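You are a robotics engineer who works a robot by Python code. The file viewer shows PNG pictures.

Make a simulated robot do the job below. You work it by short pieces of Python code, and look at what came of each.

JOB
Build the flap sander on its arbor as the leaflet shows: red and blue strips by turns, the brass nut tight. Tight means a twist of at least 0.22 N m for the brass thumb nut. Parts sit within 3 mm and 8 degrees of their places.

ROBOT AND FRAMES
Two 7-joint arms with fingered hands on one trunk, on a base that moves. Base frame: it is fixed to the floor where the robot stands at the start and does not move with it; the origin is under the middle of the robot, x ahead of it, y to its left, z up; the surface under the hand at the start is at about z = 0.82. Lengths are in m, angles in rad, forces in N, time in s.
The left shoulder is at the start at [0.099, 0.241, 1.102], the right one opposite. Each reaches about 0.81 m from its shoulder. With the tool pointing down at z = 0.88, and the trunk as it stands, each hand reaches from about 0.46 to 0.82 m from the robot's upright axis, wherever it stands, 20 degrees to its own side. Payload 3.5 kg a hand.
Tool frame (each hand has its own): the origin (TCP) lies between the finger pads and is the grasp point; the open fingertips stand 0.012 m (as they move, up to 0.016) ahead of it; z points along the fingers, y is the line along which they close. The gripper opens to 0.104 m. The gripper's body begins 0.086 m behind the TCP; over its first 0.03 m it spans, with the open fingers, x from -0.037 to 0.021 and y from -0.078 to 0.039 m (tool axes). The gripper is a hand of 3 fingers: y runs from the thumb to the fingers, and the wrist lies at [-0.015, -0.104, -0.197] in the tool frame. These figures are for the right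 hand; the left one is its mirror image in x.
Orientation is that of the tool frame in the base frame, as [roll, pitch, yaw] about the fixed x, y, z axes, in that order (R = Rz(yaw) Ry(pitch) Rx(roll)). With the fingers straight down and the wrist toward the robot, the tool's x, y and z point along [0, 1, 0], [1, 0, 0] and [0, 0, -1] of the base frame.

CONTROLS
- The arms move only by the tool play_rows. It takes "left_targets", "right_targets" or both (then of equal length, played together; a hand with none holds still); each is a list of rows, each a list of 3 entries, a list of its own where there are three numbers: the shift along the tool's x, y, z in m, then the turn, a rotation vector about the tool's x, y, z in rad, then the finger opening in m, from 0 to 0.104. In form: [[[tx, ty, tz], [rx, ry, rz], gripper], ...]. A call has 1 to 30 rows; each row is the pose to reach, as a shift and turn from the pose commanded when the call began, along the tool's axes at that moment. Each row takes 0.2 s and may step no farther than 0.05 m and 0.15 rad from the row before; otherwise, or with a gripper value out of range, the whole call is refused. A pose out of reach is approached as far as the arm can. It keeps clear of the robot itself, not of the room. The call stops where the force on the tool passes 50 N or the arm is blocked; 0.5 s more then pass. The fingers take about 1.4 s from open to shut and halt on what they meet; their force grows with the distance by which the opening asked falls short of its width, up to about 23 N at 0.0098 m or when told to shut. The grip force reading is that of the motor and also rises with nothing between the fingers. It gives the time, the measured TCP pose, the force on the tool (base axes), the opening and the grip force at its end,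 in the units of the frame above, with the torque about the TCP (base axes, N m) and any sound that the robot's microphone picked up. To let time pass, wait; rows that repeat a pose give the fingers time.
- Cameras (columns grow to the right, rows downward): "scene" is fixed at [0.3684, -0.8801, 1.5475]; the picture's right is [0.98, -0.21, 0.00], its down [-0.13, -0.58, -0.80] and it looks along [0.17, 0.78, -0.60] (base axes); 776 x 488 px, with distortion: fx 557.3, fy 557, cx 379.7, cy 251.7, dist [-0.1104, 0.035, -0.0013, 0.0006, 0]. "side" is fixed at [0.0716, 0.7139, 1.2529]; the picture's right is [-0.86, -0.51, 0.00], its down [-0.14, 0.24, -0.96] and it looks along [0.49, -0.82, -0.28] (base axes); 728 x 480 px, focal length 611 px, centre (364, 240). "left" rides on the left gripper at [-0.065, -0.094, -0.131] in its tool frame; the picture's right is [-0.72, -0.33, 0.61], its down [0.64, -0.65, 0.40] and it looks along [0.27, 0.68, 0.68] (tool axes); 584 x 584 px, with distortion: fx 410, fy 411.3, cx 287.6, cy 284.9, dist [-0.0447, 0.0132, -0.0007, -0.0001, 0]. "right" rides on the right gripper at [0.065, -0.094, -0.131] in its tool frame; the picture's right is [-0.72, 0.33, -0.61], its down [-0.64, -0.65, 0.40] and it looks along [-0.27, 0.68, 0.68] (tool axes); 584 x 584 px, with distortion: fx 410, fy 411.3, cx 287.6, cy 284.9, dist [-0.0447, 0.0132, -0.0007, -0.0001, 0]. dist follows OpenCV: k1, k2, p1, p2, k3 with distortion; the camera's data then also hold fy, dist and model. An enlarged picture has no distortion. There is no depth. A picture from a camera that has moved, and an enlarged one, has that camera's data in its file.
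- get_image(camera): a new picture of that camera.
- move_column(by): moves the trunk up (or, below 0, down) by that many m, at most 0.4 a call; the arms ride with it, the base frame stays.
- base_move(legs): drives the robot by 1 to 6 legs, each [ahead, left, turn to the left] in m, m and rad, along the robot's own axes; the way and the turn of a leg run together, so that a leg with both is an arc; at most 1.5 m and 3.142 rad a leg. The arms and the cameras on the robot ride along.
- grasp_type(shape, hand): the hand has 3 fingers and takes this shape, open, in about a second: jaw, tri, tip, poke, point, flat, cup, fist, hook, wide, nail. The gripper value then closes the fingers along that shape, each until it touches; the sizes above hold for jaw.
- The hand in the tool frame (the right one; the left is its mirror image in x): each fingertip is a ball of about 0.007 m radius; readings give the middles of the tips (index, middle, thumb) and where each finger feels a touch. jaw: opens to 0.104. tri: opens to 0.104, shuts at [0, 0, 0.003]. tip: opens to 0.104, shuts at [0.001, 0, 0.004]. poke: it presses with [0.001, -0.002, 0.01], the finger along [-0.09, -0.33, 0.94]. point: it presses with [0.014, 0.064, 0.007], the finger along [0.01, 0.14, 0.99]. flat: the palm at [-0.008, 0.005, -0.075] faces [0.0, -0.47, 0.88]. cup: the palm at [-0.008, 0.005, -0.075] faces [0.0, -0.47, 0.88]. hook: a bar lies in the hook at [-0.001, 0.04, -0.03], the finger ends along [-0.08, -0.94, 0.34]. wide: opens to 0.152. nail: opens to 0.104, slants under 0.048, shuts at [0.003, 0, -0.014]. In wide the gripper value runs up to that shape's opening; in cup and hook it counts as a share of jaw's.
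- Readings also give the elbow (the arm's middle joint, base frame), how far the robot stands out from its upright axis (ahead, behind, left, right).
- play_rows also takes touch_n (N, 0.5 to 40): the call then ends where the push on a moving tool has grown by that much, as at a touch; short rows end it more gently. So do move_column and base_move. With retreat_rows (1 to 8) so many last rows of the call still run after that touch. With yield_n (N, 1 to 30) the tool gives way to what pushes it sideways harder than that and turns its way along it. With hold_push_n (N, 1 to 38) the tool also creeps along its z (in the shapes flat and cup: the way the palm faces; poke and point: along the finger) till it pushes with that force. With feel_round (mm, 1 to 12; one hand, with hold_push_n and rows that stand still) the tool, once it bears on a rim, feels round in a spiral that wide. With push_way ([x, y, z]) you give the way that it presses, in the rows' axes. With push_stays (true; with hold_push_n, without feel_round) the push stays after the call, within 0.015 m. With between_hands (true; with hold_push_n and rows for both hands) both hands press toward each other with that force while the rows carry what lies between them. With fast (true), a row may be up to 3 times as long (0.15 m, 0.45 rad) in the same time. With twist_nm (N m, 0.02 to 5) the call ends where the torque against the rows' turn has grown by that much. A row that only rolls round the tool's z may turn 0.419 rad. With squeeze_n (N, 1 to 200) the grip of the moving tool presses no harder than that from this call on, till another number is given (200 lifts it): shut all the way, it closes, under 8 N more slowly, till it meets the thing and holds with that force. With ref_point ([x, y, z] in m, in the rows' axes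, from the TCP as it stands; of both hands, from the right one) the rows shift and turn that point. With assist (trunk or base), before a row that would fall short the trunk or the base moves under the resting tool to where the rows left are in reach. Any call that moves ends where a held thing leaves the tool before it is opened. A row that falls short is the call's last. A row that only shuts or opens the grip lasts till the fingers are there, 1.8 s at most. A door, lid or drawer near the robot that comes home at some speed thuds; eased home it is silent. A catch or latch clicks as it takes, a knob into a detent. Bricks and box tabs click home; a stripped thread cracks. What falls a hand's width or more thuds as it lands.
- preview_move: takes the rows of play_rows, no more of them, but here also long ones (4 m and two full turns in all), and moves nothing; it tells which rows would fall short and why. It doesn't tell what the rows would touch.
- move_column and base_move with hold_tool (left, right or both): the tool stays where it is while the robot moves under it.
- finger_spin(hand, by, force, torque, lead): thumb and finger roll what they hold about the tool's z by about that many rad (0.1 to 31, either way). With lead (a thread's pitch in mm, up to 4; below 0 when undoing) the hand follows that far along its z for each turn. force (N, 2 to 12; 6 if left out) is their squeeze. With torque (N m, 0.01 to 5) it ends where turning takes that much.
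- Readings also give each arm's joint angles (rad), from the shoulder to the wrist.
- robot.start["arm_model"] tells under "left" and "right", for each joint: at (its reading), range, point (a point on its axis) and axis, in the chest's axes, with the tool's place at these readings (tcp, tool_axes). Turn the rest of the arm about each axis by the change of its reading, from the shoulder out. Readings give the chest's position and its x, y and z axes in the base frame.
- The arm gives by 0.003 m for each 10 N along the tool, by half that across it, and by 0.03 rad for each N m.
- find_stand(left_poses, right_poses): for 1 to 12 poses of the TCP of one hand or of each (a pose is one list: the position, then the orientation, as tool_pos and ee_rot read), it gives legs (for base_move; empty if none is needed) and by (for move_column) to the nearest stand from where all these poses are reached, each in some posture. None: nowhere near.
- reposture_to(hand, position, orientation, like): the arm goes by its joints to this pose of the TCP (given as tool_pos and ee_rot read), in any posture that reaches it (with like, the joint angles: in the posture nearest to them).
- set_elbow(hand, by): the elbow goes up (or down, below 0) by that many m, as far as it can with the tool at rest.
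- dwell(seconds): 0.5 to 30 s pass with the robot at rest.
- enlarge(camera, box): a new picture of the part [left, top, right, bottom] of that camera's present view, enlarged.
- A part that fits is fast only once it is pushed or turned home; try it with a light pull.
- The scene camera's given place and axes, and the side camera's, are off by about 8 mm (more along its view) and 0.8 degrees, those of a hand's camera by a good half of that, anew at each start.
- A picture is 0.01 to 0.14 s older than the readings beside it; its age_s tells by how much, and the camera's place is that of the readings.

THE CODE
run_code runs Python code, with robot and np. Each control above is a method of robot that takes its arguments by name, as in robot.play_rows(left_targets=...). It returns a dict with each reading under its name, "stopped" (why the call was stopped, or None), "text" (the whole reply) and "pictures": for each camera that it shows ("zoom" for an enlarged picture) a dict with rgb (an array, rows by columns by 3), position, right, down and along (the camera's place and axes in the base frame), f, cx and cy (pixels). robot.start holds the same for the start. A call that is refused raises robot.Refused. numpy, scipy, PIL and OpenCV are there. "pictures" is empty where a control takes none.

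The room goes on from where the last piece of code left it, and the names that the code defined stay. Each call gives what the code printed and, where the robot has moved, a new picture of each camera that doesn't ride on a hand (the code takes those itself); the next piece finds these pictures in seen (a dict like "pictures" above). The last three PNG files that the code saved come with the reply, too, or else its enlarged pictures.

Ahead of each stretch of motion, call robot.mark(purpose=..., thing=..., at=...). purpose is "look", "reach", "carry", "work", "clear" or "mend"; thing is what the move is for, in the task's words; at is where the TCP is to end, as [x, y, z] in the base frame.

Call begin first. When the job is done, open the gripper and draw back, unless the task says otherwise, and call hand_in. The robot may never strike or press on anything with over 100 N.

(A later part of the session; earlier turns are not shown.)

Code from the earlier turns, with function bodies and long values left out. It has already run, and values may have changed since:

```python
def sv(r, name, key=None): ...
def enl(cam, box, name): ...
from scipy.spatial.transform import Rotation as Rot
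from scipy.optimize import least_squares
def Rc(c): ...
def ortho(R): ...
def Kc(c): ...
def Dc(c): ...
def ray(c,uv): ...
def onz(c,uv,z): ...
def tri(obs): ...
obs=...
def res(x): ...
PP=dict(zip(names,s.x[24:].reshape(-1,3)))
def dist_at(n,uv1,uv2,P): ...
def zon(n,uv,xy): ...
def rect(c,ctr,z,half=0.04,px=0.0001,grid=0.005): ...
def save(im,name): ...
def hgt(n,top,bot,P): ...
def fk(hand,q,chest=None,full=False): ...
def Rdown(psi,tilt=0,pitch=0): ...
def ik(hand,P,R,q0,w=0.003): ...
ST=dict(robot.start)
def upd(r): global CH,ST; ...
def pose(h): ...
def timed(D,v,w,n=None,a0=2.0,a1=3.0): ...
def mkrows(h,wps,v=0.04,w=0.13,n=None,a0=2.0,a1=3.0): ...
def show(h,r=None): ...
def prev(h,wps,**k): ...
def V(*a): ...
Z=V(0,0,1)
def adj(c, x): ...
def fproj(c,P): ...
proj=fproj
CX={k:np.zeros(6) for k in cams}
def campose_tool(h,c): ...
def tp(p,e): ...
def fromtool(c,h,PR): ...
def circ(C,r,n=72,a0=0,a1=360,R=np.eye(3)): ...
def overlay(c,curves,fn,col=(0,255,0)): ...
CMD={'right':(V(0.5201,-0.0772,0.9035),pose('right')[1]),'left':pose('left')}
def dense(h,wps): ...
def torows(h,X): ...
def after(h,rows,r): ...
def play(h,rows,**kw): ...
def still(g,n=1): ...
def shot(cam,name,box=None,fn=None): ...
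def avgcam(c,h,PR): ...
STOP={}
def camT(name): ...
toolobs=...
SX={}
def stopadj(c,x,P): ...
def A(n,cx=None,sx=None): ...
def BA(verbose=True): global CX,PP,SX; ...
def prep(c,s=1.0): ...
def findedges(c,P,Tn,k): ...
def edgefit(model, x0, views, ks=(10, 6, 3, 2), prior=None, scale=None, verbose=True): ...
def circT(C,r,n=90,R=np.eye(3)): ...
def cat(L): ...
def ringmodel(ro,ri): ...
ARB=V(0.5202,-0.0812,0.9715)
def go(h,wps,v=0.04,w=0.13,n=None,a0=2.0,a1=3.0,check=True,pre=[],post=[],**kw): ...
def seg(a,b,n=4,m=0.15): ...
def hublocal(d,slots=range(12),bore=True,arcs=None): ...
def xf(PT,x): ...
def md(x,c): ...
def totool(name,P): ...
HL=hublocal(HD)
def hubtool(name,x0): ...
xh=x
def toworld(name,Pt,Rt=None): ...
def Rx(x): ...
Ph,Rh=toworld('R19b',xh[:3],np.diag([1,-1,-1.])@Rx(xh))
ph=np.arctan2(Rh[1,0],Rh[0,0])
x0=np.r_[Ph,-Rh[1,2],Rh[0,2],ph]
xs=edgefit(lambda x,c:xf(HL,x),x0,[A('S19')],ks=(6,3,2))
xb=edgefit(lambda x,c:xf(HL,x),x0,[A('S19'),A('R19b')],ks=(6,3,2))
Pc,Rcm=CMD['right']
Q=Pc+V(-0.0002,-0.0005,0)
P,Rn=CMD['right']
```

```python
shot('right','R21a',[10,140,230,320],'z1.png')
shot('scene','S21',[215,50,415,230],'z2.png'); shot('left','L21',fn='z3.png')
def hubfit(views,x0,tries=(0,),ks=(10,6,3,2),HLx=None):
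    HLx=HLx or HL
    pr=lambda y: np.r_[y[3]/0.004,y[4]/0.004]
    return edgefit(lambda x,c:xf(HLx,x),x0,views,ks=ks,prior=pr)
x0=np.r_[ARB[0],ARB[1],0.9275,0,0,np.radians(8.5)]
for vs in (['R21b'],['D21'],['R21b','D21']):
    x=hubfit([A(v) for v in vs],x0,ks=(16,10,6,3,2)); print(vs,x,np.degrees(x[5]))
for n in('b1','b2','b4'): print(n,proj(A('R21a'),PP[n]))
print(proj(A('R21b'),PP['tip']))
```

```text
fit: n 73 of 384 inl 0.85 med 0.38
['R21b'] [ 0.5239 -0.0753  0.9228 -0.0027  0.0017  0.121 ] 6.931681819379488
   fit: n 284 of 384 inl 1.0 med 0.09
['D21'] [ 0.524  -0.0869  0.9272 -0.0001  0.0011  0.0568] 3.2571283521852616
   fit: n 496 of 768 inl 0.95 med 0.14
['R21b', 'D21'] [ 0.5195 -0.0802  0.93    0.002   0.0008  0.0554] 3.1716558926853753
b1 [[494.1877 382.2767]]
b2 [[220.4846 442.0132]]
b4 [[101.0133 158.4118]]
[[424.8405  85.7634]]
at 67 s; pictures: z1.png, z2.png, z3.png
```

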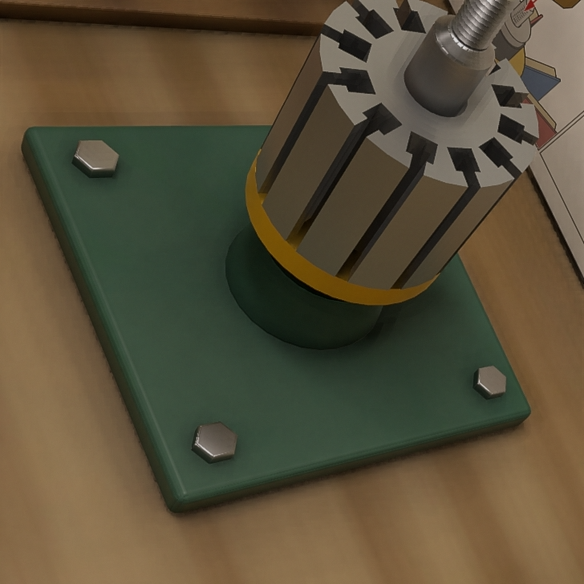

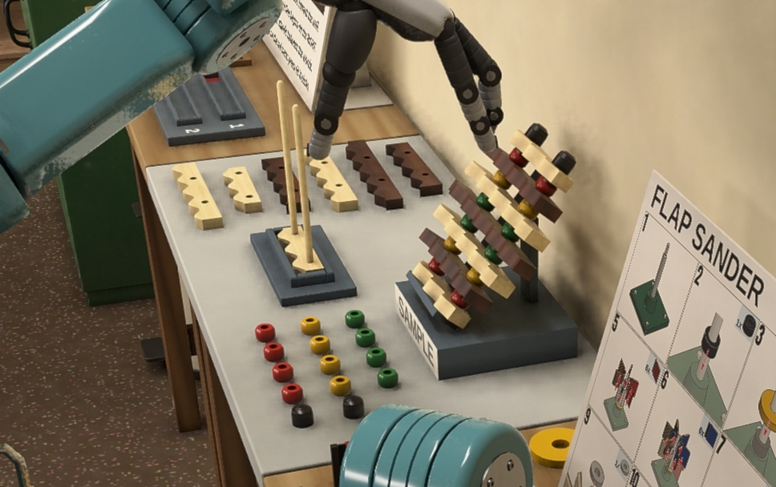

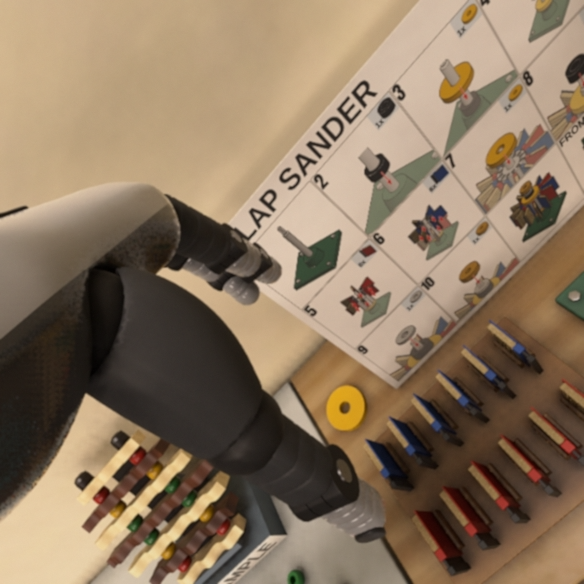

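```python
obs['b1']+=[('R21a',491,380)]; obs['b2']+=[('R21a',215,441)]; obs['b4']+=[('R21a',97,157)]; obs['tip']+=[('R21b',415,75)]
obs['wash']+=[('R13d',285,270)]; obs['nut']=[('R13c',359,330),('H_sc',497,364),('D19',242,245)]; obs['sp2']+=[('R13e',335,440),('D19',443,293)]
BA()
x=hubfit([A('R21b')],np.r_[ARB[0],ARB[1],0.93,0,0,np.radians(3.2)],ks=(10,6,3,2)); print(x,np.degrees(x[5])); HUB=x
print(tri([(A('S21'),V(536,130)),(A('L21'),V(119,440))]),tri([(A('S21'),V(564,160)),(A('L21'),V(83,480))]))
for b,t in (((293,232),(281,83)),((309,262),(297,107))):
    a=onz(A('S21'),b,0.84); print(a,zon('S21',t,a))
print('sample base',onz(A('S21'),[(440,379),(577,357),(397,312)],0.82))
ex=V(np.cos(np.radians(8.25)),np.sin(np.radians(8.25)),0); ey=np.cross(Z,ex)
q=np.array(ST['left_joint angles'])
for nm in ('r1','r6','bl1','b6'):
    T=PP[nm]-0.018*ex+0.0029*ey; T[2]=0.873
    q2,e=ik('left',T,Rdown(-81.75),q); print(nm,T,q2,e,fk('left',q2,full=True)[2][[3,5]])
```

```text
sc [-0.009  -0.0072  0.0021  0.0137  0.0105 -0.0088] [0.0028 0.0027 0.0022 0.0026 0.0027 0.0023]
sd [-0.002  -0.0059  0.0007 -0.003  -0.0088  0.0049] [0.0025 0.0023 0.0027 0.0022 0.0024 0.0025]
r [-0.0004 -0.0014 -0.0058  0.0041 -0.0061  0.0101] [0.0006 0.0006 0.0009 0.0023 0.0023 0.0023]
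l [-0.0002  0.0004  0.0022  0.0012  0.0009 -0.0009] [0.002  0.0019 0.0016 0.004  0.0039 0.0035]
('l', 0) [ 0.0001  0.0001 -0.0001 -0.0001 -0.     -0.    ]
('r', 0) [-0.0008  0.0003  0.0003 -0.0016 -0.      0.0004]
('r', 3.4) [-0.0006 -0.0006  0.     -0.0002 -0.0002  0.0001]
('r', 6.0) [-0.0003  0.0002  0.0005  0.0002  0.0005  0.0009]
('r', 11.2) [-0.0005  0.0001 -0.0002  0.0005  0.0006 -0.0003]
('r', 19.5) [ 0.0009  0.0002  0.0004  0.0007 -0.     -0.0003]
('r', 40.7) [ 0.0004 -0.     -0.0005  0.      0.0001 -0.    ]
('r', 67.3) [ 0.0008 -0.0005 -0.0002  0.0006  0.0005 -0.0009]
rms 0.42463812583512567 max 1.3168595558529983 known [ 0.4018 -0.8525 -0.2387 -0.3219 -0.1596 -0.1416 -0.3225  0.7284 -0.1118 -0.5872  0.3482 -0.2364  0.5163 -0.6718 -0.5941  0.6294]
tip [ 0.5199 -0.081   0.9718] [0.0006 0.0005 0.0007]
b1 [ 0.5717 -0.1199  0.8368] [0.0006 0.0005 0.0007]
b2 [ 0.4808 -0.1328  0.8367] [0.0006 0.0005 0.0007]
b3 [ 0.559  -0.0291  0.8368] [0.0006 0.0006 0.0008]
fl1 [ 0.501  -0.2557  0.8301] [0.0007 0.0005 0.0008]
sp1 [ 0.601  -0.1984  0.8354] [0.0006 0.0005 0.0009]
sp2 [ 0.6613 -0.4044  0.8356] [0.0009 0.0007 0.001 ]
wash [ 0.6326 -0.3214  0.8265] [0.0007 0.0006 0.0009]
hub [ 0.7312 -0.3383  0.8715] [0.0009 0.0007 0.0009]
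fl2 [0.617  0.2594 0.8302] [0.0012 0.0011 0.0012]
rk_pp [0.5882 0.0343 0.8288] [0.0008 0.0009 0.001 ]
r6 [0.463  0.2217 0.8787] [0.0011 0.0011 0.0011]
b6 [0.5473 0.2346 0.879 ] [0.0011 0.0011 0.0011]
bl1 [0.5736 0.0517 0.8787] [0.0008 0.0007 0.0009]
r1 [0.4889 0.0397 0.8781] [0.0007 0.0007 0.0008]
b4 [ 0.4681 -0.0419  0.837 ] [0.0006 0.0006 0.0008]
nut [ 0.7623 -0.4117  0.838 ] [0.001  0.0008 0.001 ]
   fit: n 312 of 384 inl 0.99 med 0.08
[ 0.521  -0.0805  0.9294  0.0029 -0.0003  0.0533] 3.0565045467777154
(array([0.6205, 0.4076, 1.0695]), [array([-3.2,  5.6]), array([-4.8, -2.9])]) (array([0.7073, 0.6503, 0.9533]), [array([ 2.3, -4.7]), array([3.3, 1.6])])
[0.4069 0.7603 0.84  ] [0.4101 0.7602 1.0145]
[0.4188 0.6751 0.84  ] [0.4216 0.675  1.0164]
sample base [[0.5279 0.4192 0.82  ]
 [0.6735 0.4377 0.82  ]
 [0.504  0.5739 0.82  ]]
r1 [0.4707 0.0399 0.873 ] [ 1.3903  0.5991 -1.167   1.9044  1.4473 -1.1988 -0.2324] 0.00013254661797645575 [[0.3471 0.3884 1.0067]
 [0.4706 0.1454 1.0704]]
r6 [0.4447 0.222  0.873 ] [ 1.267   1.1571 -1.0393  2.0238  1.7959 -1.1774 -0.6804] 0.0002118237664688767 [[0.2317 0.5063 1.0403]
 [0.4447 0.3274 1.0705]]
bl1 [0.5554 0.052  0.873 ] [ 1.4037  0.4637 -1.0713  1.5012  1.5104 -1.2818 -0.5332] 0.00014868189251514017 [[0.3651 0.3524 1.0058]
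 [0.5552 0.1575 1.0704]]
b6 [0.5291 0.2349 0.873 ] [ 1.2369  0.8929 -0.8572  1.6215  1.7176 -1.4022 -0.8423] 0.0001694643098872637 [[0.2848 0.4614 1.0071]
 [0.529  0.3403 1.0704]]
at 67 s; pictures: none, as the robot has not moved
```

```python
TH0=8.25; RP=Rdown(TH0-90)
def stripcorner(col,i):
    a,b=(PP['r1'],PP['r6']) if col=='red' else (PP['bl1'],PP['b6']); p=a+(b-a)*i/5; p[2]=0.8787; return p
def pickpos(col,i,lx=0.038,d=0.009):
    return stripcorner(col,i)+(lx-0.055)*ex+0.0029*ey+(0.0035-d)*Z
T=pickpos('red',0)
robot.mark(purpose='reach',thing='red strip 1',at=T.tolist())
go('left',[(V(0.47,0.08,1.03),Rdown(-50),0.04),(T+0.085*Z,RP,0.02),(T+0.035*Z,RP,0.018)],v=0.036,a1=5)
shot('left','L22',fn='z1.png'); shot('left','L22b',[210,260,410,460],'z2.png'); shot('right','R22',[0,0,180,180],'z3.png')
print(ST['left_fingertips'])
```

```text
left t 71.0 P [0.4706 0.0417 0.9073] psi -81.69 z [-0.0039 -0.0012 -1.    ] F [0.1, -0.4, -0.7] M [-0.02, -0.02, -0.01] w 0.0167 gf 0.1 stop: None
   read-cmd mm [-1.1  1.6 -0.9] mrad [-1.2  3.9  1. ] sound []
[[-0.0064, 0.0147, 0.004], [0.0114, 0.0156, 0.004], [-0.0001, -0.0164, 0.0033]]
at 71 s; pictures: scene, side, z1.png, z2.png, z3.png
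```

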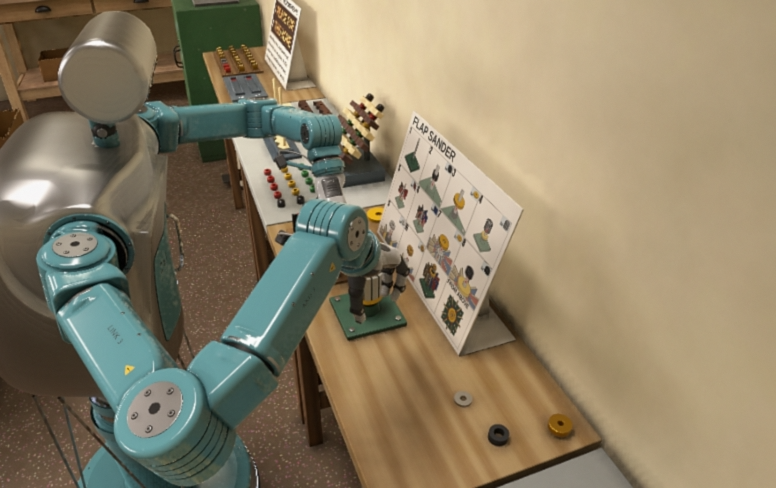

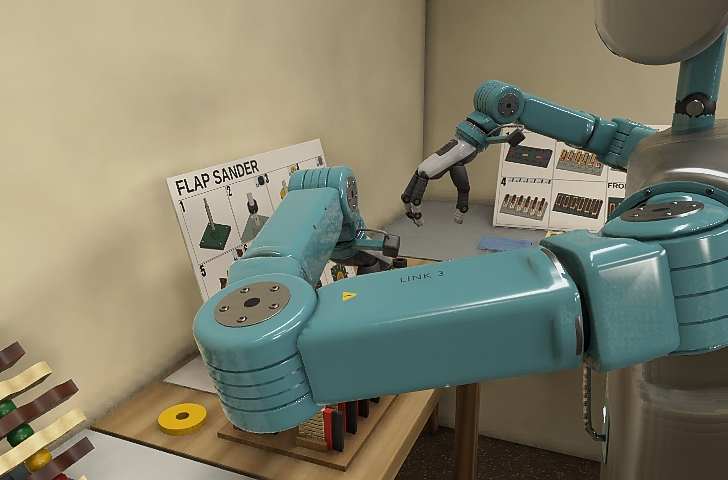

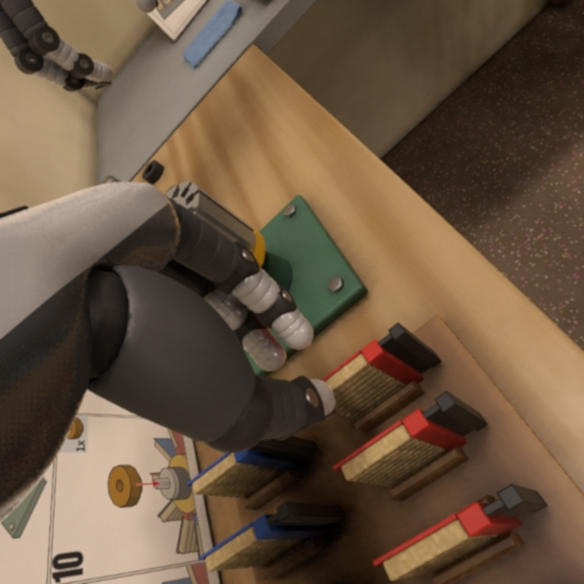

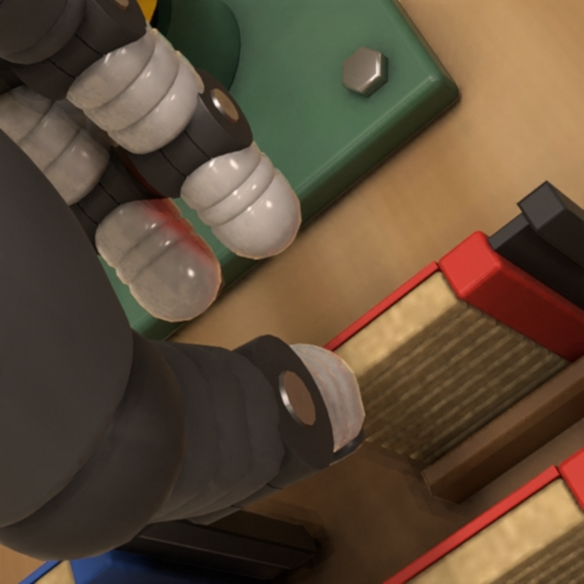

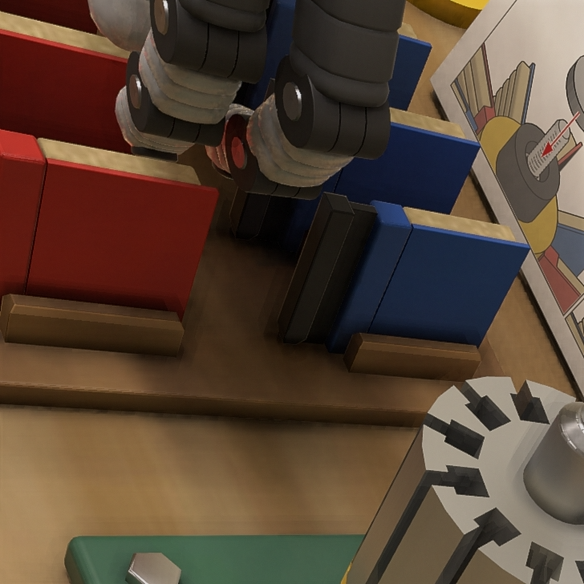

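```python
shot('left','L22c',[325,375,505,555],'z1.png'); shot('left','L22d',[175,420,339,584],'z2.png'); shot('left','L22e',[250,180,380,310],'z3.png'); shot('left','L22f',[300,305,450,455])
```

```text
at 71 s; pictures: z1.png, z2.png, z3.png
```

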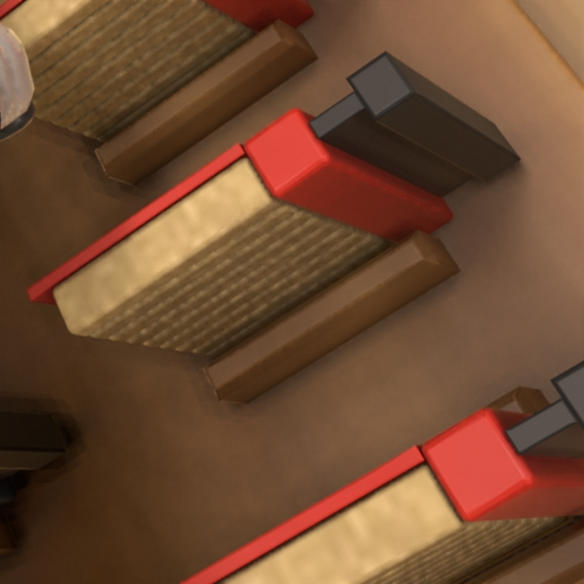

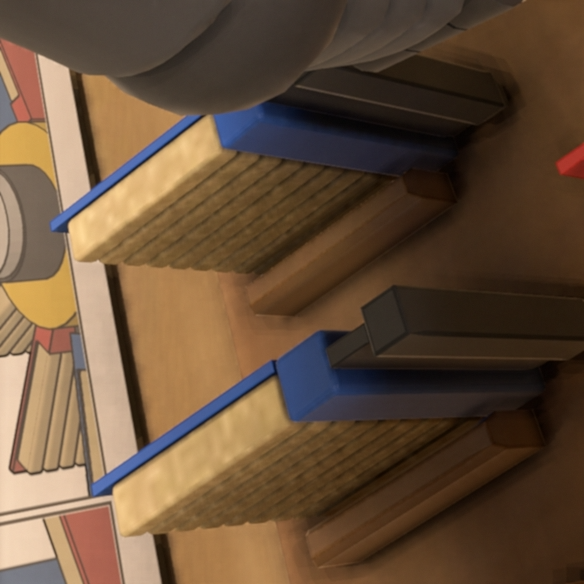

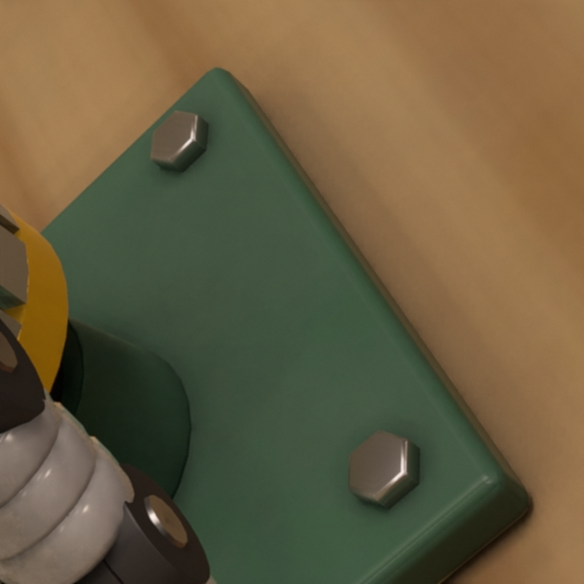

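```python
obs['b2']+=[('L22e',174,138)]; obs['b4']+=[('L22e',379,466)]
obs['r2']=[('B_l',461,214),('L22c',28,292),('C_sc',342,247)]
obs['bl2']=[('B_l',308,79),('L22d',51,223),('C_sc',529,210),('R22',479,142)]
obs['bl3']=[('B_l',254,131),('L22d',93,485),('C_sc',501,167),('R22',431,43)]
obs['bl1']+=[('R22',529,248)]; obs['r1']+=[('R22',217,191)]
STOP['R22']=('r',67.3)
toolobs+=[(V(-0.0062,0.015,0.004),'L22b',255,213,5),(V(0.0112,0.0156,0.004),'L22b',175,275,5)]
BA()
c=PP['r2']-0.029*ex+0.003*ey
save(rect(A('L22c'),c,PP['r2'][2],0.035),'z1.png')
```

```text
sc [-0.0157 -0.0015 -0.0011  0.0179  0.0143 -0.0274] [0.0026 0.0022 0.002  0.0021 0.0024 0.0021]
sd [ 0.0148 -0.0058  0.0055 -0.0001 -0.0211  0.0145] [0.0021 0.0021 0.0023 0.002  0.002  0.0021]
r [-0.0017 -0.0008 -0.0082  0.0045  0.0012 -0.0018] [0.0006 0.0006 0.0008 0.0021 0.0022 0.0019]
l [ 0.0047 -0.0003 -0.0171  0.0047 -0.0147 -0.0186] [0.0009 0.0009 0.001  0.0028 0.0027 0.0027]
('l', 0) [ 0.0029  0.0003 -0.0055  0.0074 -0.     -0.0182]
('l', 71.0) [-0.002   0.0057  0.0038 -0.0025  0.0074  0.0194]
('r', 0) [-0.0001 -0.0006 -0.0019  0.0009 -0.0039  0.0027]
('r', 3.4) [-0.0014 -0.0006 -0.0004 -0.0017 -0.0015  0.0012]
('r', 6.0) [-0.0003  0.0001  0.0006 -0.0032 -0.0028  0.0014]
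('r', 11.2) [-0.0017 -0.0001  0.001  -0.001   0.0033 -0.0025]
('r', 19.5) [ 0.0028 -0.0022  0.0007  0.0026 -0.0009 -0.0017]
('r', 40.7) [ 0.001   0.0006  0.0002 -0.0001 -0.0008  0.0019]
('r', 67.3) [-0.0002 -0.0022  0.0006  0.0026  0.     -0.0039]
rms 4.459549556196825 max 32.68228332265574 known [-1.3036  1.2565 -1.4701  1.5046 -0.6278 -1.0136 -1.1895 -0.1059 -0.586  -1.5484 -0.5248 -1.1557  0.0474 -1.3356 -1.4332 -0.0138 -2.4986 -1.4603
 -1.4735 -2.3175]
tip [ 0.5165 -0.0847  0.974 ] [0.0005 0.0004 0.0006]
b1 [ 0.5704 -0.1235  0.839 ] [0.0005 0.0004 0.0006]
b2 [ 0.4803 -0.137   0.8381] [0.0005 0.0004 0.0006]
b3 [ 0.5572 -0.0332  0.8388] [0.0005 0.0005 0.0007]
fl1 [ 0.5015 -0.2593  0.8317] [0.0006 0.0005 0.0007]
sp1 [ 0.6    -0.2012  0.8383] [0.0006 0.0005 0.0008]
sp2 [ 0.6625 -0.4062  0.8386] [0.0008 0.0007 0.0009]
wash [ 0.6333 -0.3238  0.8295] [0.0007 0.0006 0.0008]
hub [ 0.7311 -0.3394  0.8756] [0.0008 0.0007 0.0009]
fl2 [0.6133 0.2544 0.8348] [0.0009 0.0009 0.001 ]
rk_pp [0.585  0.0277 0.8339] [0.0006 0.0007 0.0009]
r6 [0.4585 0.2166 0.882 ] [0.0008 0.0007 0.0009]
b6 [0.543  0.2292 0.8825] [0.0008 0.0008 0.0009]
bl1 [0.5703 0.0463 0.8821] [0.0006 0.0005 0.0007]
r1 [0.4854 0.0341 0.8811] [0.0005 0.0005 0.0007]
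b4 [ 0.4664 -0.0433  0.8343] [0.0005 0.0005 0.0006]
nut [ 0.7634 -0.4127  0.8423] [0.001  0.0008 0.001 ]
r2 [0.4828 0.0827 0.8673] [0.0006 0.0006 0.0008]
bl2 [0.5598 0.0723 0.8917] [0.0006 0.0005 0.0007]
bl3 [0.5545 0.1079 0.8904] [0.0006 0.0006 0.0008]
at 71 s; pictures: z1.png
```

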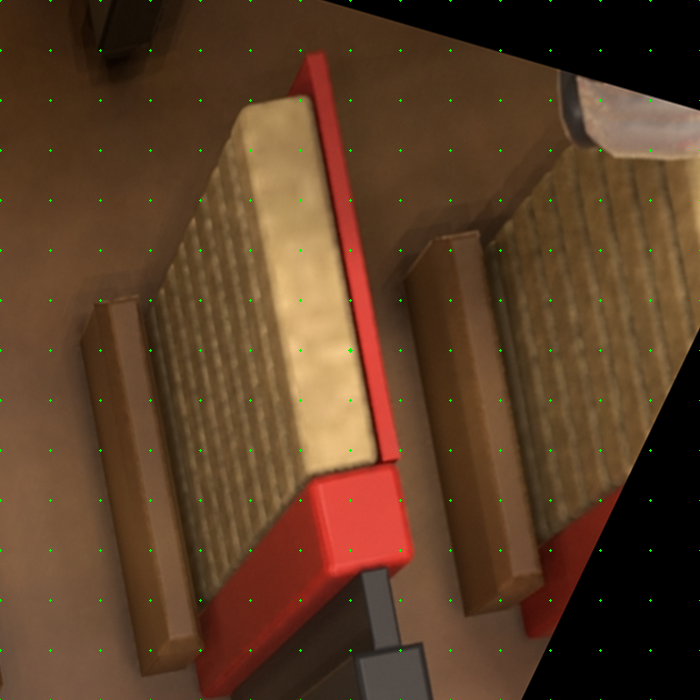

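```python
for k in('r2','bl2','bl3'): obs.pop(k); PP.pop(k)
CX['l']=np.zeros(6); SX.clear()
BA(False); BA(False); print(CX['l'],SX[('l',71.0)],PP['r1'],PP['bl1'])
for col in('red','blue'):
    for i in range(6):
        p=stripcorner(col,i); print(col,i,[np.round(proj(A(n),p)[0]) for n in('B_l','C_sc','R22','L22c','L22d')])
```

```text
[-0.0002  0.0003  0.0018  0.0012  0.0008  0.0007] [ 0.0006 -0.0002  0.0004 -0.0002 -0.0003 -0.001 ] [0.4883 0.0402 0.8785] [0.5732 0.0519 0.8787]
red 0 [array([527., 153.]), array([367., 295.]), array([217., 191.]), array([-66.,  71.]), array([454., -77.])]
red 1 [array([458., 213.]), array([342., 247.]), array([163.,  71.]), array([ 31., 303.]), array([561., 177.])]
red 2 [array([392., 272.]), array([318., 202.]), array([110., -45.]), array([162., 616.]), array([704., 521.])]
red 3 [array([328., 328.]), array([295., 159.]), array([  59., -158.]), array([ 347., 1059.]), array([ 908., 1007.])]
red 4 [array([266., 383.]), array([273., 118.]), array([  10., -267.]), array([ 631., 1737.]), array([1219., 1752.])]
red 5 [array([206., 435.]), array([253.,  79.]), array([ -38., -373.]), array([1118., 2903.]), array([1755., 3033.])]
blue 0 [array([365.,  24.]), array([558., 256.]), array([529., 248.]), array([-435.,  354.]), array([ 49., 233.])]
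blue 1 [array([309.,  78.]), array([529., 211.]), array([479., 146.]), array([-396.,  596.]), array([ 91., 499.])]
blue 2 [array([254., 130.]), array([501., 167.]), array([430.,  46.]), array([-346.,  912.]), array([146., 846.])]
blue 3 [array([200., 181.]), array([474., 125.]), array([382., -50.]), array([-279., 1340.]), array([ 221., 1316.])]
blue 4 [array([148., 231.]), array([448.,  86.]), array([ 336., -144.]), array([-182., 1953.]), array([ 327., 1990.])]
blue 5 [array([ 98., 279.]), array([423.,  47.]), array([ 290., -236.]), array([ -31., 2905.]), array([ 492., 3034.])]
at 71 s; pictures: none, as the robot has not moved
```

```python
obs['r2']=[('B_l',461,214),('L22c',28,292),('C_sc',342,247)]
obs['bl2']=[('B_l',308,79),('L22d',93,485),('C_sc',529,210),('R22',479,142)]
obs['bl1']+=[('L22d',51,223)]
BA()
c=PP['r2']-0.029*ex+0.003*ey
save(rect(A('L22c'),c,PP['r2'][2],0.035),'z1.png')
```

```text
sc [-0.008  -0.0047  0.0004  0.0158  0.009  -0.0111] [0.0026 0.0022 0.002  0.0021 0.0024 0.0021]
sd [ 0.0007 -0.0061  0.0005 -0.0032 -0.0109  0.0062] [0.0021 0.0021 0.0023 0.002  0.002  0.0021]
r [-0.0005 -0.0013 -0.0059  0.0043 -0.0065  0.0073] [0.0006 0.0005 0.0008 0.0021 0.0022 0.0019]
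l [-0.0001 -0.0004  0.0004 -0.001   0.0002 -0.0002] [0.0008 0.0008 0.001  0.0027 0.0026 0.0026]
('l', 0) [ 0.0003  0.0002 -0.0004 -0.0004 -0.0002  0.0002]
('l', 71.0) [ 0.0003  0.0002  0.0008  0.0003 -0.0004 -0.0001]
('r', 0) [-0.0008  0.0003  0.0002 -0.0015 -0.0009  0.0003]
('r', 3.4) [-0.0008 -0.0006 -0.      0.     -0.0002  0.0004]
('r', 6.0) [-0.0004  0.0001  0.0004  0.0004  0.0004  0.0012]
('r', 11.2) [-0.0009  0.0001 -0.0002  0.0005  0.001  -0.0002]
('r', 19.5) [ 0.0009 -0.0001  0.0003  0.0013 -0.0003 -0.0006]
('r', 40.7) [ 0.0006 -0.     -0.0006  0.0002  0.0001 -0.0003]
('r', 67.3) [ 0.001  -0.0003 -0.0002 -0.0013  0.0013 -0.0007]
rms 0.5374573663557014 max 1.6289207376291304 known [ 0.2284 -0.9118 -0.3549 -0.4109 -0.0158 -0.252  -0.2242  0.66    0.0225 -0.7073  0.4375 -0.313   0.6825 -0.7587 -0.4723  0.5794  0.7042 -0.3088
  0.3953  0.1599]
tip [ 0.5193 -0.0813  0.9717] [0.0005 0.0004 0.0006]
b1 [ 0.5713 -0.1201  0.8366] [0.0005 0.0004 0.0006]
b2 [ 0.4806 -0.1332  0.8364] [0.0005 0.0004 0.0006]
b3 [ 0.5585 -0.0293  0.8366] [0.0005 0.0005 0.0007]
fl1 [ 0.5011 -0.2562  0.8297] [0.0006 0.0005 0.0007]
sp1 [ 0.6009 -0.1986  0.8353] [0.0006 0.0005 0.0008]
sp2 [ 0.6617 -0.4048  0.8352] [0.0008 0.0007 0.0009]
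wash [ 0.6329 -0.3217  0.8262] [0.0007 0.0006 0.0008]
hub [ 0.7316 -0.3384  0.8713] [0.0008 0.0007 0.0009]
fl2 [0.6158 0.2597 0.8309] [0.0009 0.0009 0.001 ]
rk_pp [0.5875 0.0343 0.8289] [0.0006 0.0007 0.0009]
r6 [0.4619 0.2219 0.8792] [0.0008 0.0007 0.0009]
b6 [0.5461 0.2348 0.8795] [0.0008 0.0008 0.0009]
bl1 [0.573  0.0515 0.8788] [0.0006 0.0005 0.0007]
r1 [0.488  0.0397 0.8784] [0.0005 0.0005 0.0007]
b4 [ 0.4675 -0.0423  0.8364] [0.0005 0.0005 0.0006]
nut [ 0.7629 -0.4119  0.8378] [0.001  0.0008 0.001 ]
r2 [0.4824 0.0759 0.8791] [0.0006 0.0005 0.0008]
bl2 [0.5672 0.0882 0.8794] [0.0006 0.0005 0.0007]
at 71 s; pictures: z1.png
```

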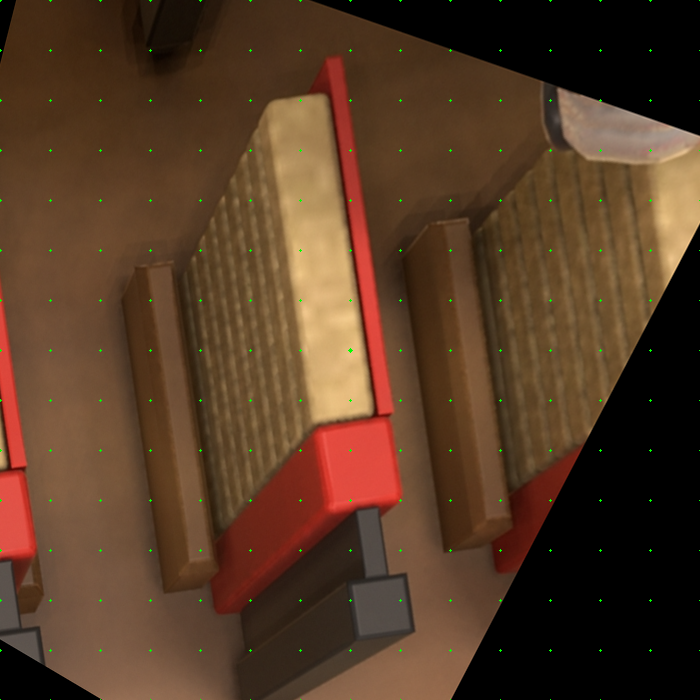

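```python
SD=dict(b=0.003,xn=0.010,xs=0.0188,xc=0.055,n=0.0012,s=0.00375,c0=-0.0039,c1=-0.0023,H=0.0495,t=0.004,bt=0.0018)
def striplocal(d):
    b,xn,xs,xc,n,s,c0,c1,H,t,bt=[d[k] for k in('b','xn','xs','xc','n','s','c0','c1','H','t','bt')]
    L=[]
    cs=[(-1,-1),(1,-1),(1,1),(-1,1)]
    for i,(a,c) in enumerate(cs):
        a2,c2=cs[(i+1)%4]
        L.append(seg([a*b,c*b,0],[a*b,c*b,-H+t],16,0.04))
        L.append(seg([a*b,c*b,-H+t],[a*bt,c*bt,-H],3,0.25))
        L.append(seg([a*b,c*b,0],[a2*b,c2*b,0],5))
        L.append(seg([a*bt,c*bt,-H],[a2*bt,c2*bt,-H],4,0.2))
    for c in(-1,1):
        L.append(seg([b,c*n,0],[xn,c*n,0],5)); L.append(seg([b,c*n,-H],[xn,c*n,-H],5))
        e=0.0002
        L.append(seg([xn+e,c*(s-e),0],[xn+e,c*(s-e),-H],14,0.05))
        L.append(seg([xn,c*(s-e),-e],[xs,c*(s-e),-e],4,0.2)); L.append(seg([xn,c*(s-e),-H+e],[xs,c*(s-e),-H+e],4,0.2))
    L.append(seg([xn+e,-s,-H+e],[xn+e,s,-H+e],3,0.2))
    for y in(c0,c1):
        L.append(seg([xs,y,0],[xc,y,0],14,0.04)); L.append(seg([xc,y,0],[xc,y,-H],14,0.04))
    L.append(seg([xs,c0,-H],[xc,c0,-H],14,0.04))
    L.append(seg([xs,c0,0],[xs,c0,-H],10,0.05))
    return cat(L)
def stripboxes(d):
    b,xn,xs,xc,n,s,c0,c1,H,t,bt=[d[k] for k in('b','xn','xs','xc','n','s','c0','c1','H','t','bt')]
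    return [((-b,-b,-H+t),(b,b,0)),((-bt,-bt,-H),(bt,bt,-H+t)),((b,-n,-H),(xn,n,0)),((xn+0.0002,-s+0.0002,-H+0.0002),(xs,s-0.0002,-0.0002)),((xs,c0,-H),(xc,c1,0)),((xs,c1,-H),(0.0515,s,0))]
def boxhit(P,C,lo,hi,eps=0.00008):
    lo=np.array(lo)+eps; hi=np.array(hi)-eps; d=C-P; d=np.where(np.abs(d)<1e-12,1e-12,d)
    t0=(lo-P)/d; t1=(hi-P)/d; a=np.minimum(t0,t1).max(1); b=np.maximum(t0,t1).min(1); return (b>np.maximum(a,0))&(a<1)
def cylhit(P,C,ctr,r,z0,z1):
    d=C-P; p=P[:,:2]-np.array(ctr[:2]); a=(d[:,:2]**2).sum(1); b=(p*d[:,:2]).sum(1); c=(p**2).sum(1)-r*r; D=b*b-a*c; s=np.sqrt(np.maximum(D,0))
    ta,tb=(-b-s)/a,(-b+s)/a; tz0,tz1=(z0-P[:,2])/d[:,2],(z1-P[:,2])/d[:,2]
    lo=np.maximum(np.maximum(ta,np.minimum(tz0,tz1)),0); hi=np.minimum(np.minimum(tb,np.maximum(tz0,tz1)),1); return (D>0)&(hi>lo+1e-6)
def stripocc(Pw,C,x,d=None,eps=0.00008):
    R=Rx(x); P=(Pw-x[:3])@R; Cl=(C-x[:3])@R; return np.any([boxhit(P,Cl,lo,hi,eps) for lo,hi in stripboxes(d or SD)],0)
def efit(model,vis,x0,views,ks=(10,6,3,2),prior=None,verbose=True):
    x=np.array(x0,float)
    for k in ks:
        E=[]
        for c in views:
            P,T=model(x,c); e,n,w=findedges(c,P,T,k); m=vis(x,c,P); E.append((e,n,w*m,m))
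        def res(y): return np.concatenate([w*((proj(c,model(y,c)[0])-e)*n).sum(1) for c,(e,n,w,m) in zip(views,E)])
        def full(y):
            r=res(y); f=max(0.5,k/4); r=np.sign(r)*f*np.sqrt(np.log1p((r/f)**2)); return np.r_[r,prior(y)] if prior else r
        s=least_squares(full,x,x_scale=0.001,max_nfev=20); x=s.x
    r=res(x); w=np.concatenate([e[2] for e in E]); m=w>0.3; nv=sum(e[3].sum() for e in E)
    q=dict(n=int(m.sum()),vis=int(nv),good=int((np.abs(r[m]/w[m])<1).sum()),med=round(float(np.median(np.abs(r[m]/w[m]))),2))
    if verbose: print('   fit',q)
    efit.q=q; efit.jac=s.jac
    return x
def rackpose(col,i):
    p=stripcorner(col,i)-0.055*ex+0.0035*ey; return np.r_[p,0,0,np.radians(TH0)]
keys=list(SD); d0=np.array([SD[k] for k in keys])
vs=[A('L22c'),A('E1'),A('R22'),A('C_l'),A('L22f')]
for v,(col,i) in zip(vs,[('red',1),('red',5),('blue',0),('red',5),('red',0)]): v['idx']=(col,i)
SL=striplocal(SD)
def rackvis(x,c,P,d=None): return ~stripocc(P,c['position'],x,d)&~((P[:,2]<x[2]-0.036)&(((P-x[:3])@Rx(x))[:,0]>0.015))
X0=[]
for j,v in enumerate(vs):
    x0=rackpose(*v['idx'])
    x=efit(lambda x,c:xf(SL,x),rackvis,x0,[v],ks=(14,8,5,3,2),prior=lambda y:np.r_[y[3:5]/0.01,(y[2]-0.879)/0.001]); print(v['idx'],x,(x-x0)[:3]*1000,np.degrees(x[3:])); X0.append(x)
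def ov(v,x,fn=None,d=None,vis=rackvis):
    P=xf(striplocal(d or SD),x)[0]; return overlay(v,[P[vis(x,v,P)]],fn)
save(np.hstack([ov(vs[0],X0[0]),ov(vs[2],X0[2])]),'z1.png'); ov(vs[1],X0[1],'z2.png'); save(np.hstack([ov(vs[3],X0[3]),ov(vs[4],X0[4])]),'z3.png')
```

```text
fit {'n': 54, 'vis': 150, 'good': 50, 'med': 0.2}
('red', 1) [0.4277 0.0715 0.8792 0.007  0.0057 0.1482] [-0.1967 -0.2165  0.4563] [0.4022 0.3245 8.4931]
   fit {'n': 82, 'vis': 163, 'good': 70, 'med': 0.48}
('red', 5) [0.4082 0.2157 0.8782 0.0099 0.0072 0.1535] [ 1.2197 -1.7596 -0.4707] [0.5678 0.41   8.7975]
   fit {'n': 124, 'vis': 170, 'good': 114, 'med': 0.28}
('blue', 0) [ 0.5191  0.0488  0.878  -0.0076  0.0067  0.143 ] [ 1.057   1.6662 -0.7176] [-0.4367  0.3859  8.1942]
   fit {'n': 84, 'vis': 165, 'good': 83, 'med': 0.43}
('red', 5) [ 0.4073  0.2179  0.8783 -0.0052  0.0006  0.1414] [ 0.3728  0.3968 -0.3805] [-0.2982  0.0339  8.1012]
   fit {'n': 64, 'vis': 150, 'good': 64, 'med': 0.31}
('red', 0) [0.4328 0.0352 0.8798 0.0109 0.0048 0.1523] [-0.276  -0.1191  1.0677] [0.626  0.2762 8.7275]
at 71 s; pictures: z1.png, z2.png, z3.png
```

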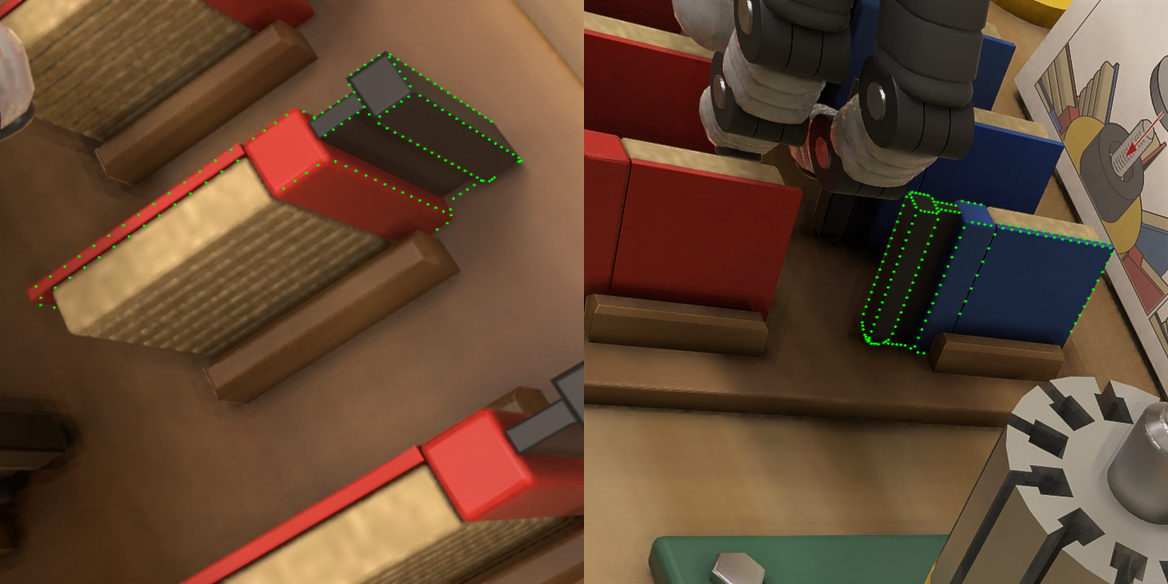

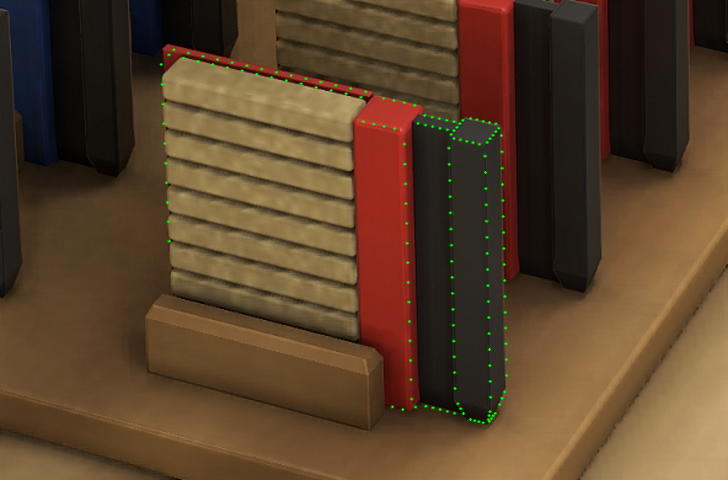

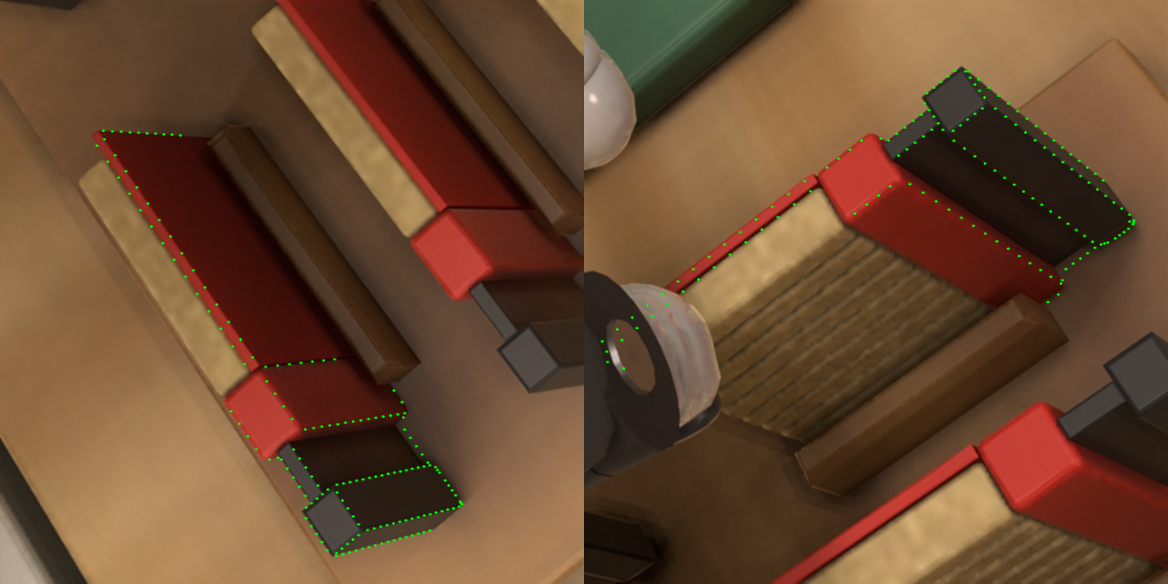

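```python
import time
t0=time.time()
free=['b','xn','xs','n','s','c0','c1','H','t','bt']
for j,v in enumerate(vs): v['j']=j
_cache={}
def SLof(y):
    key=tuple(y[:len(free)])
    if key not in _cache:
        if len(_cache)>50: _cache.clear()
        d=dict(SD); d.update(zip(free,key)); _cache[key]=(striplocal(d),d)
    return _cache[key]
nf=len(free)
mj=lambda y,c: xf(SLof(y)[0],y[nf+6*c['j']:nf+6*c['j']+6])
vj=lambda y,c,P: rackvis(y[nf+6*c['j']:nf+6*c['j']+6],c,P,SLof(y)[1])
y0=np.r_[[SD[k] for k in free],np.concatenate(X0)]
pr=lambda y: np.r_[(y[:nf]-y0[:nf])/0.001,np.concatenate([np.r_[y[nf+6*j+3:nf+6*j+5]/0.005,(y[nf+6*j+2]-0.879)/0.0007] for j in range(5)])]
y=efit(mj,vj,y0,vs,ks=(8,6,4,3,2),prior=pr); print(dict(zip(free,np.round(y[:nf]*1000,2)))); print(y[nf:].reshape(-1,6),time.time()-t0)
d=SLof(y)[1]; Y=y[nf:].reshape(-1,6)
o=lambda j: ov(vs[j],Y[j],None,d,lambda x,c,P:rackvis(x,c,P,d))
save(np.hstack([o(0),o(2)]),'z1.png'); save(o(1),'z2.png'); save(np.hstack([o(3),o(4)]),'z3.png')
```

```text
fit {'n': 474, 'vis': 798, 'good': 444, 'med': 0.24}
{'b': np.float64(3.02), 'xn': np.float64(9.66), 'xs': np.float64(18.62), 'n': np.float64(1.17), 's': np.float64(3.92), 'c0': np.float64(-4.04), 'c1': np.float64(-2.09), 'H': np.float64(49.52), 't': np.float64(3.93), 'bt': np.float64(2.12)}
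[[ 0.4277  0.0714  0.8788  0.0026  0.0015  0.1456]
 [ 0.4074  0.2169  0.8791 -0.0007  0.0005  0.1431]
 [ 0.519   0.0487  0.878  -0.0006  0.0019  0.1435]
 [ 0.4073  0.2177  0.8786  0.0004 -0.0004  0.145 ]
 [ 0.4329  0.035   0.8794  0.0031  0.0008  0.1466]] 6.369620084762573
at 71 s; pictures: z1.png, z2.png, z3.png
```

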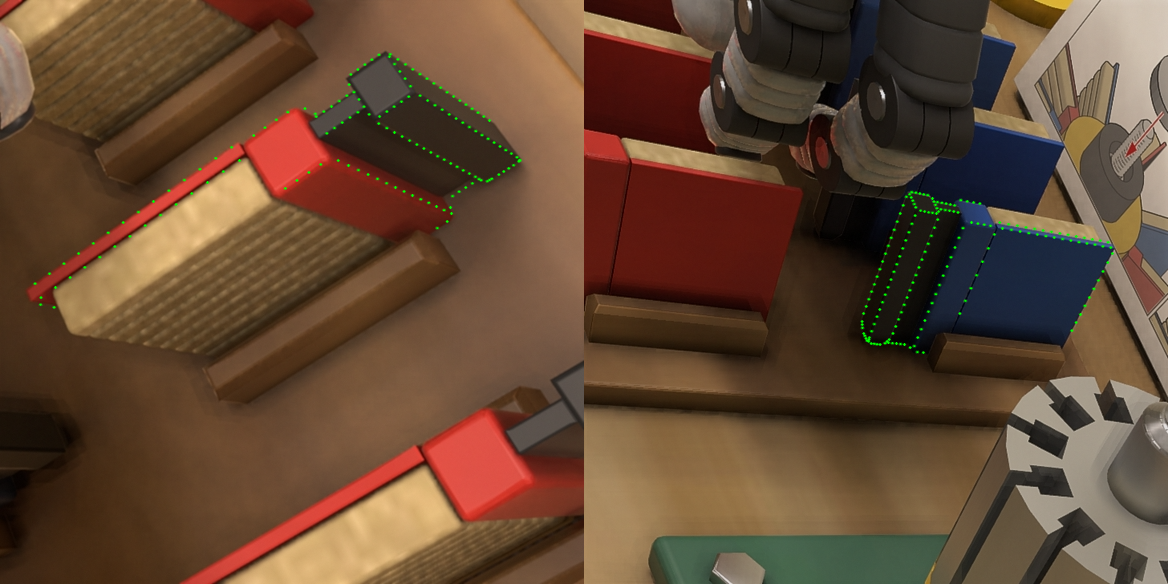

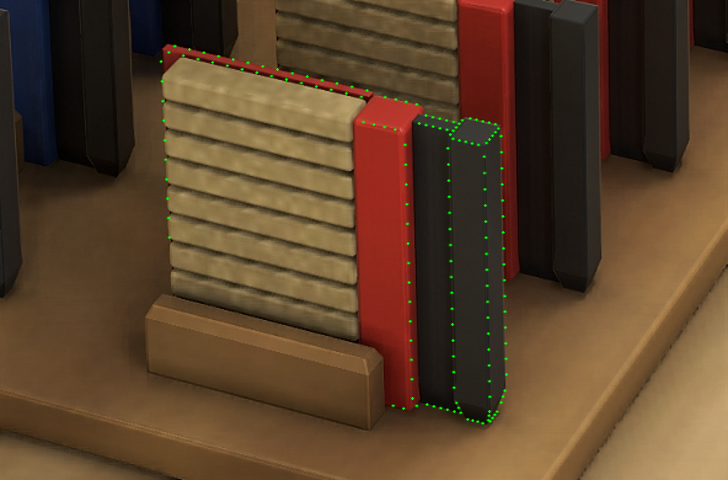

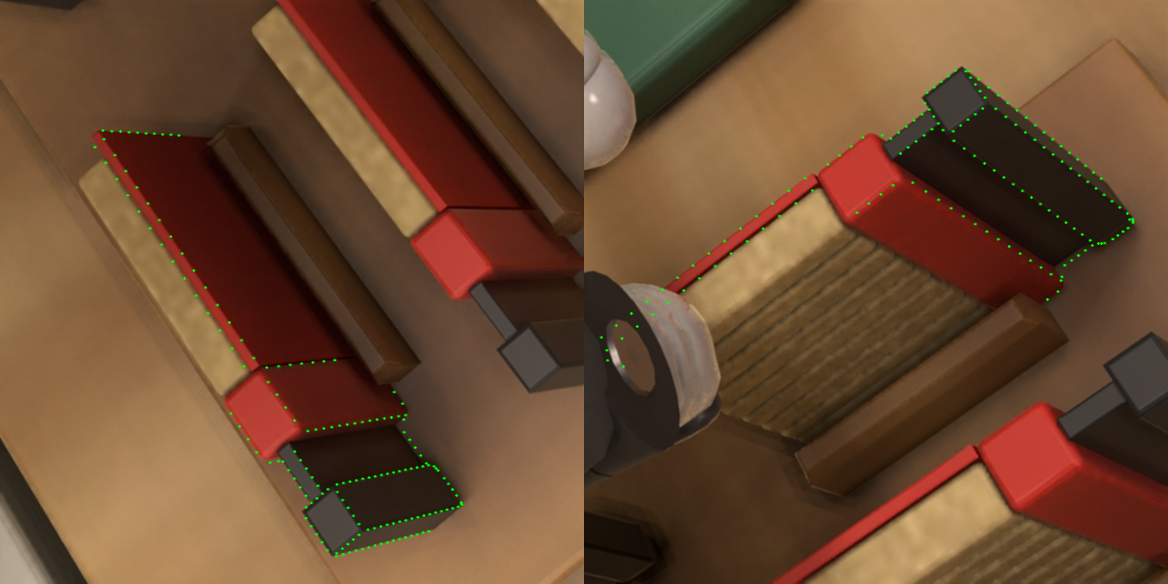

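```python
SD.update(dict(zip(free,y[:nf]))); SL=striplocal(SD)
T=V(0.4329,0.035,0.8794)+0.038*ex-0.0006*ey+(0.0035-0.009)*Z; print(T,CMD['left'][0])
go('left',[(T+0.015*Z,RP,0.018),(T,RP,0.018)],v=0.014,a0=1,a1=3)
print(ST['left_fingertips'],ST.get('left_touch'))
play('left',still(0.0,3),squeeze_n=7)
print(ST['left_fingertips'],ST.get('left_touch'))
shot('left','L23b',[230,250,430,450],'z2.png'); shot('right','R23',[0,0,140,140],'z3.png'); shot('left','L23',fn='z1.png')
```

```text
[0.4706 0.0399 0.8739] [0.4717 0.0401 0.9082]
left t 72.3 P [0.4708 0.0414 0.8729] psi -81.69 z [-0.0039 -0.0012 -1.    ] F [-0.5, 0.6, 0.4] M [-0.01, 0.0, 0.0] w 0.0176 gf 0.0 stop: None
   read-cmd mm [ 0.2  1.5 -1. ] mrad [-1.2  3.9  1. ] sound []
[[-0.0064, 0.0147, 0.004], [0.0109, 0.0161, 0.0034], [-0.0005, -0.0171, 0.003]] None
left t 73.8 P [0.4699 0.0397 0.8724] psi -81.69 z [-0.0019 -0.0009 -1.    ] F [0.5, -0.5, 0.7] M [0.0, 0.03, -0.01] w 0.003 gf 7.4 stop: None
   read-cmd mm [-0.7 -0.2 -1.5] mrad [-0.9  1.9  1. ] sound []
[[-0.0067, 0.0084, 0.004], [0.0114, 0.0102, 0.0035], [0.0, -0.009, 0.0027]] [[-0.0076, 0.004, 0.0043], [0.0102, 0.0043, 0.0046], [0.0, -0.0041, 0.0029]]
at 74 s; pictures: scene, side, z2.png, z3.png, z1.png
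```

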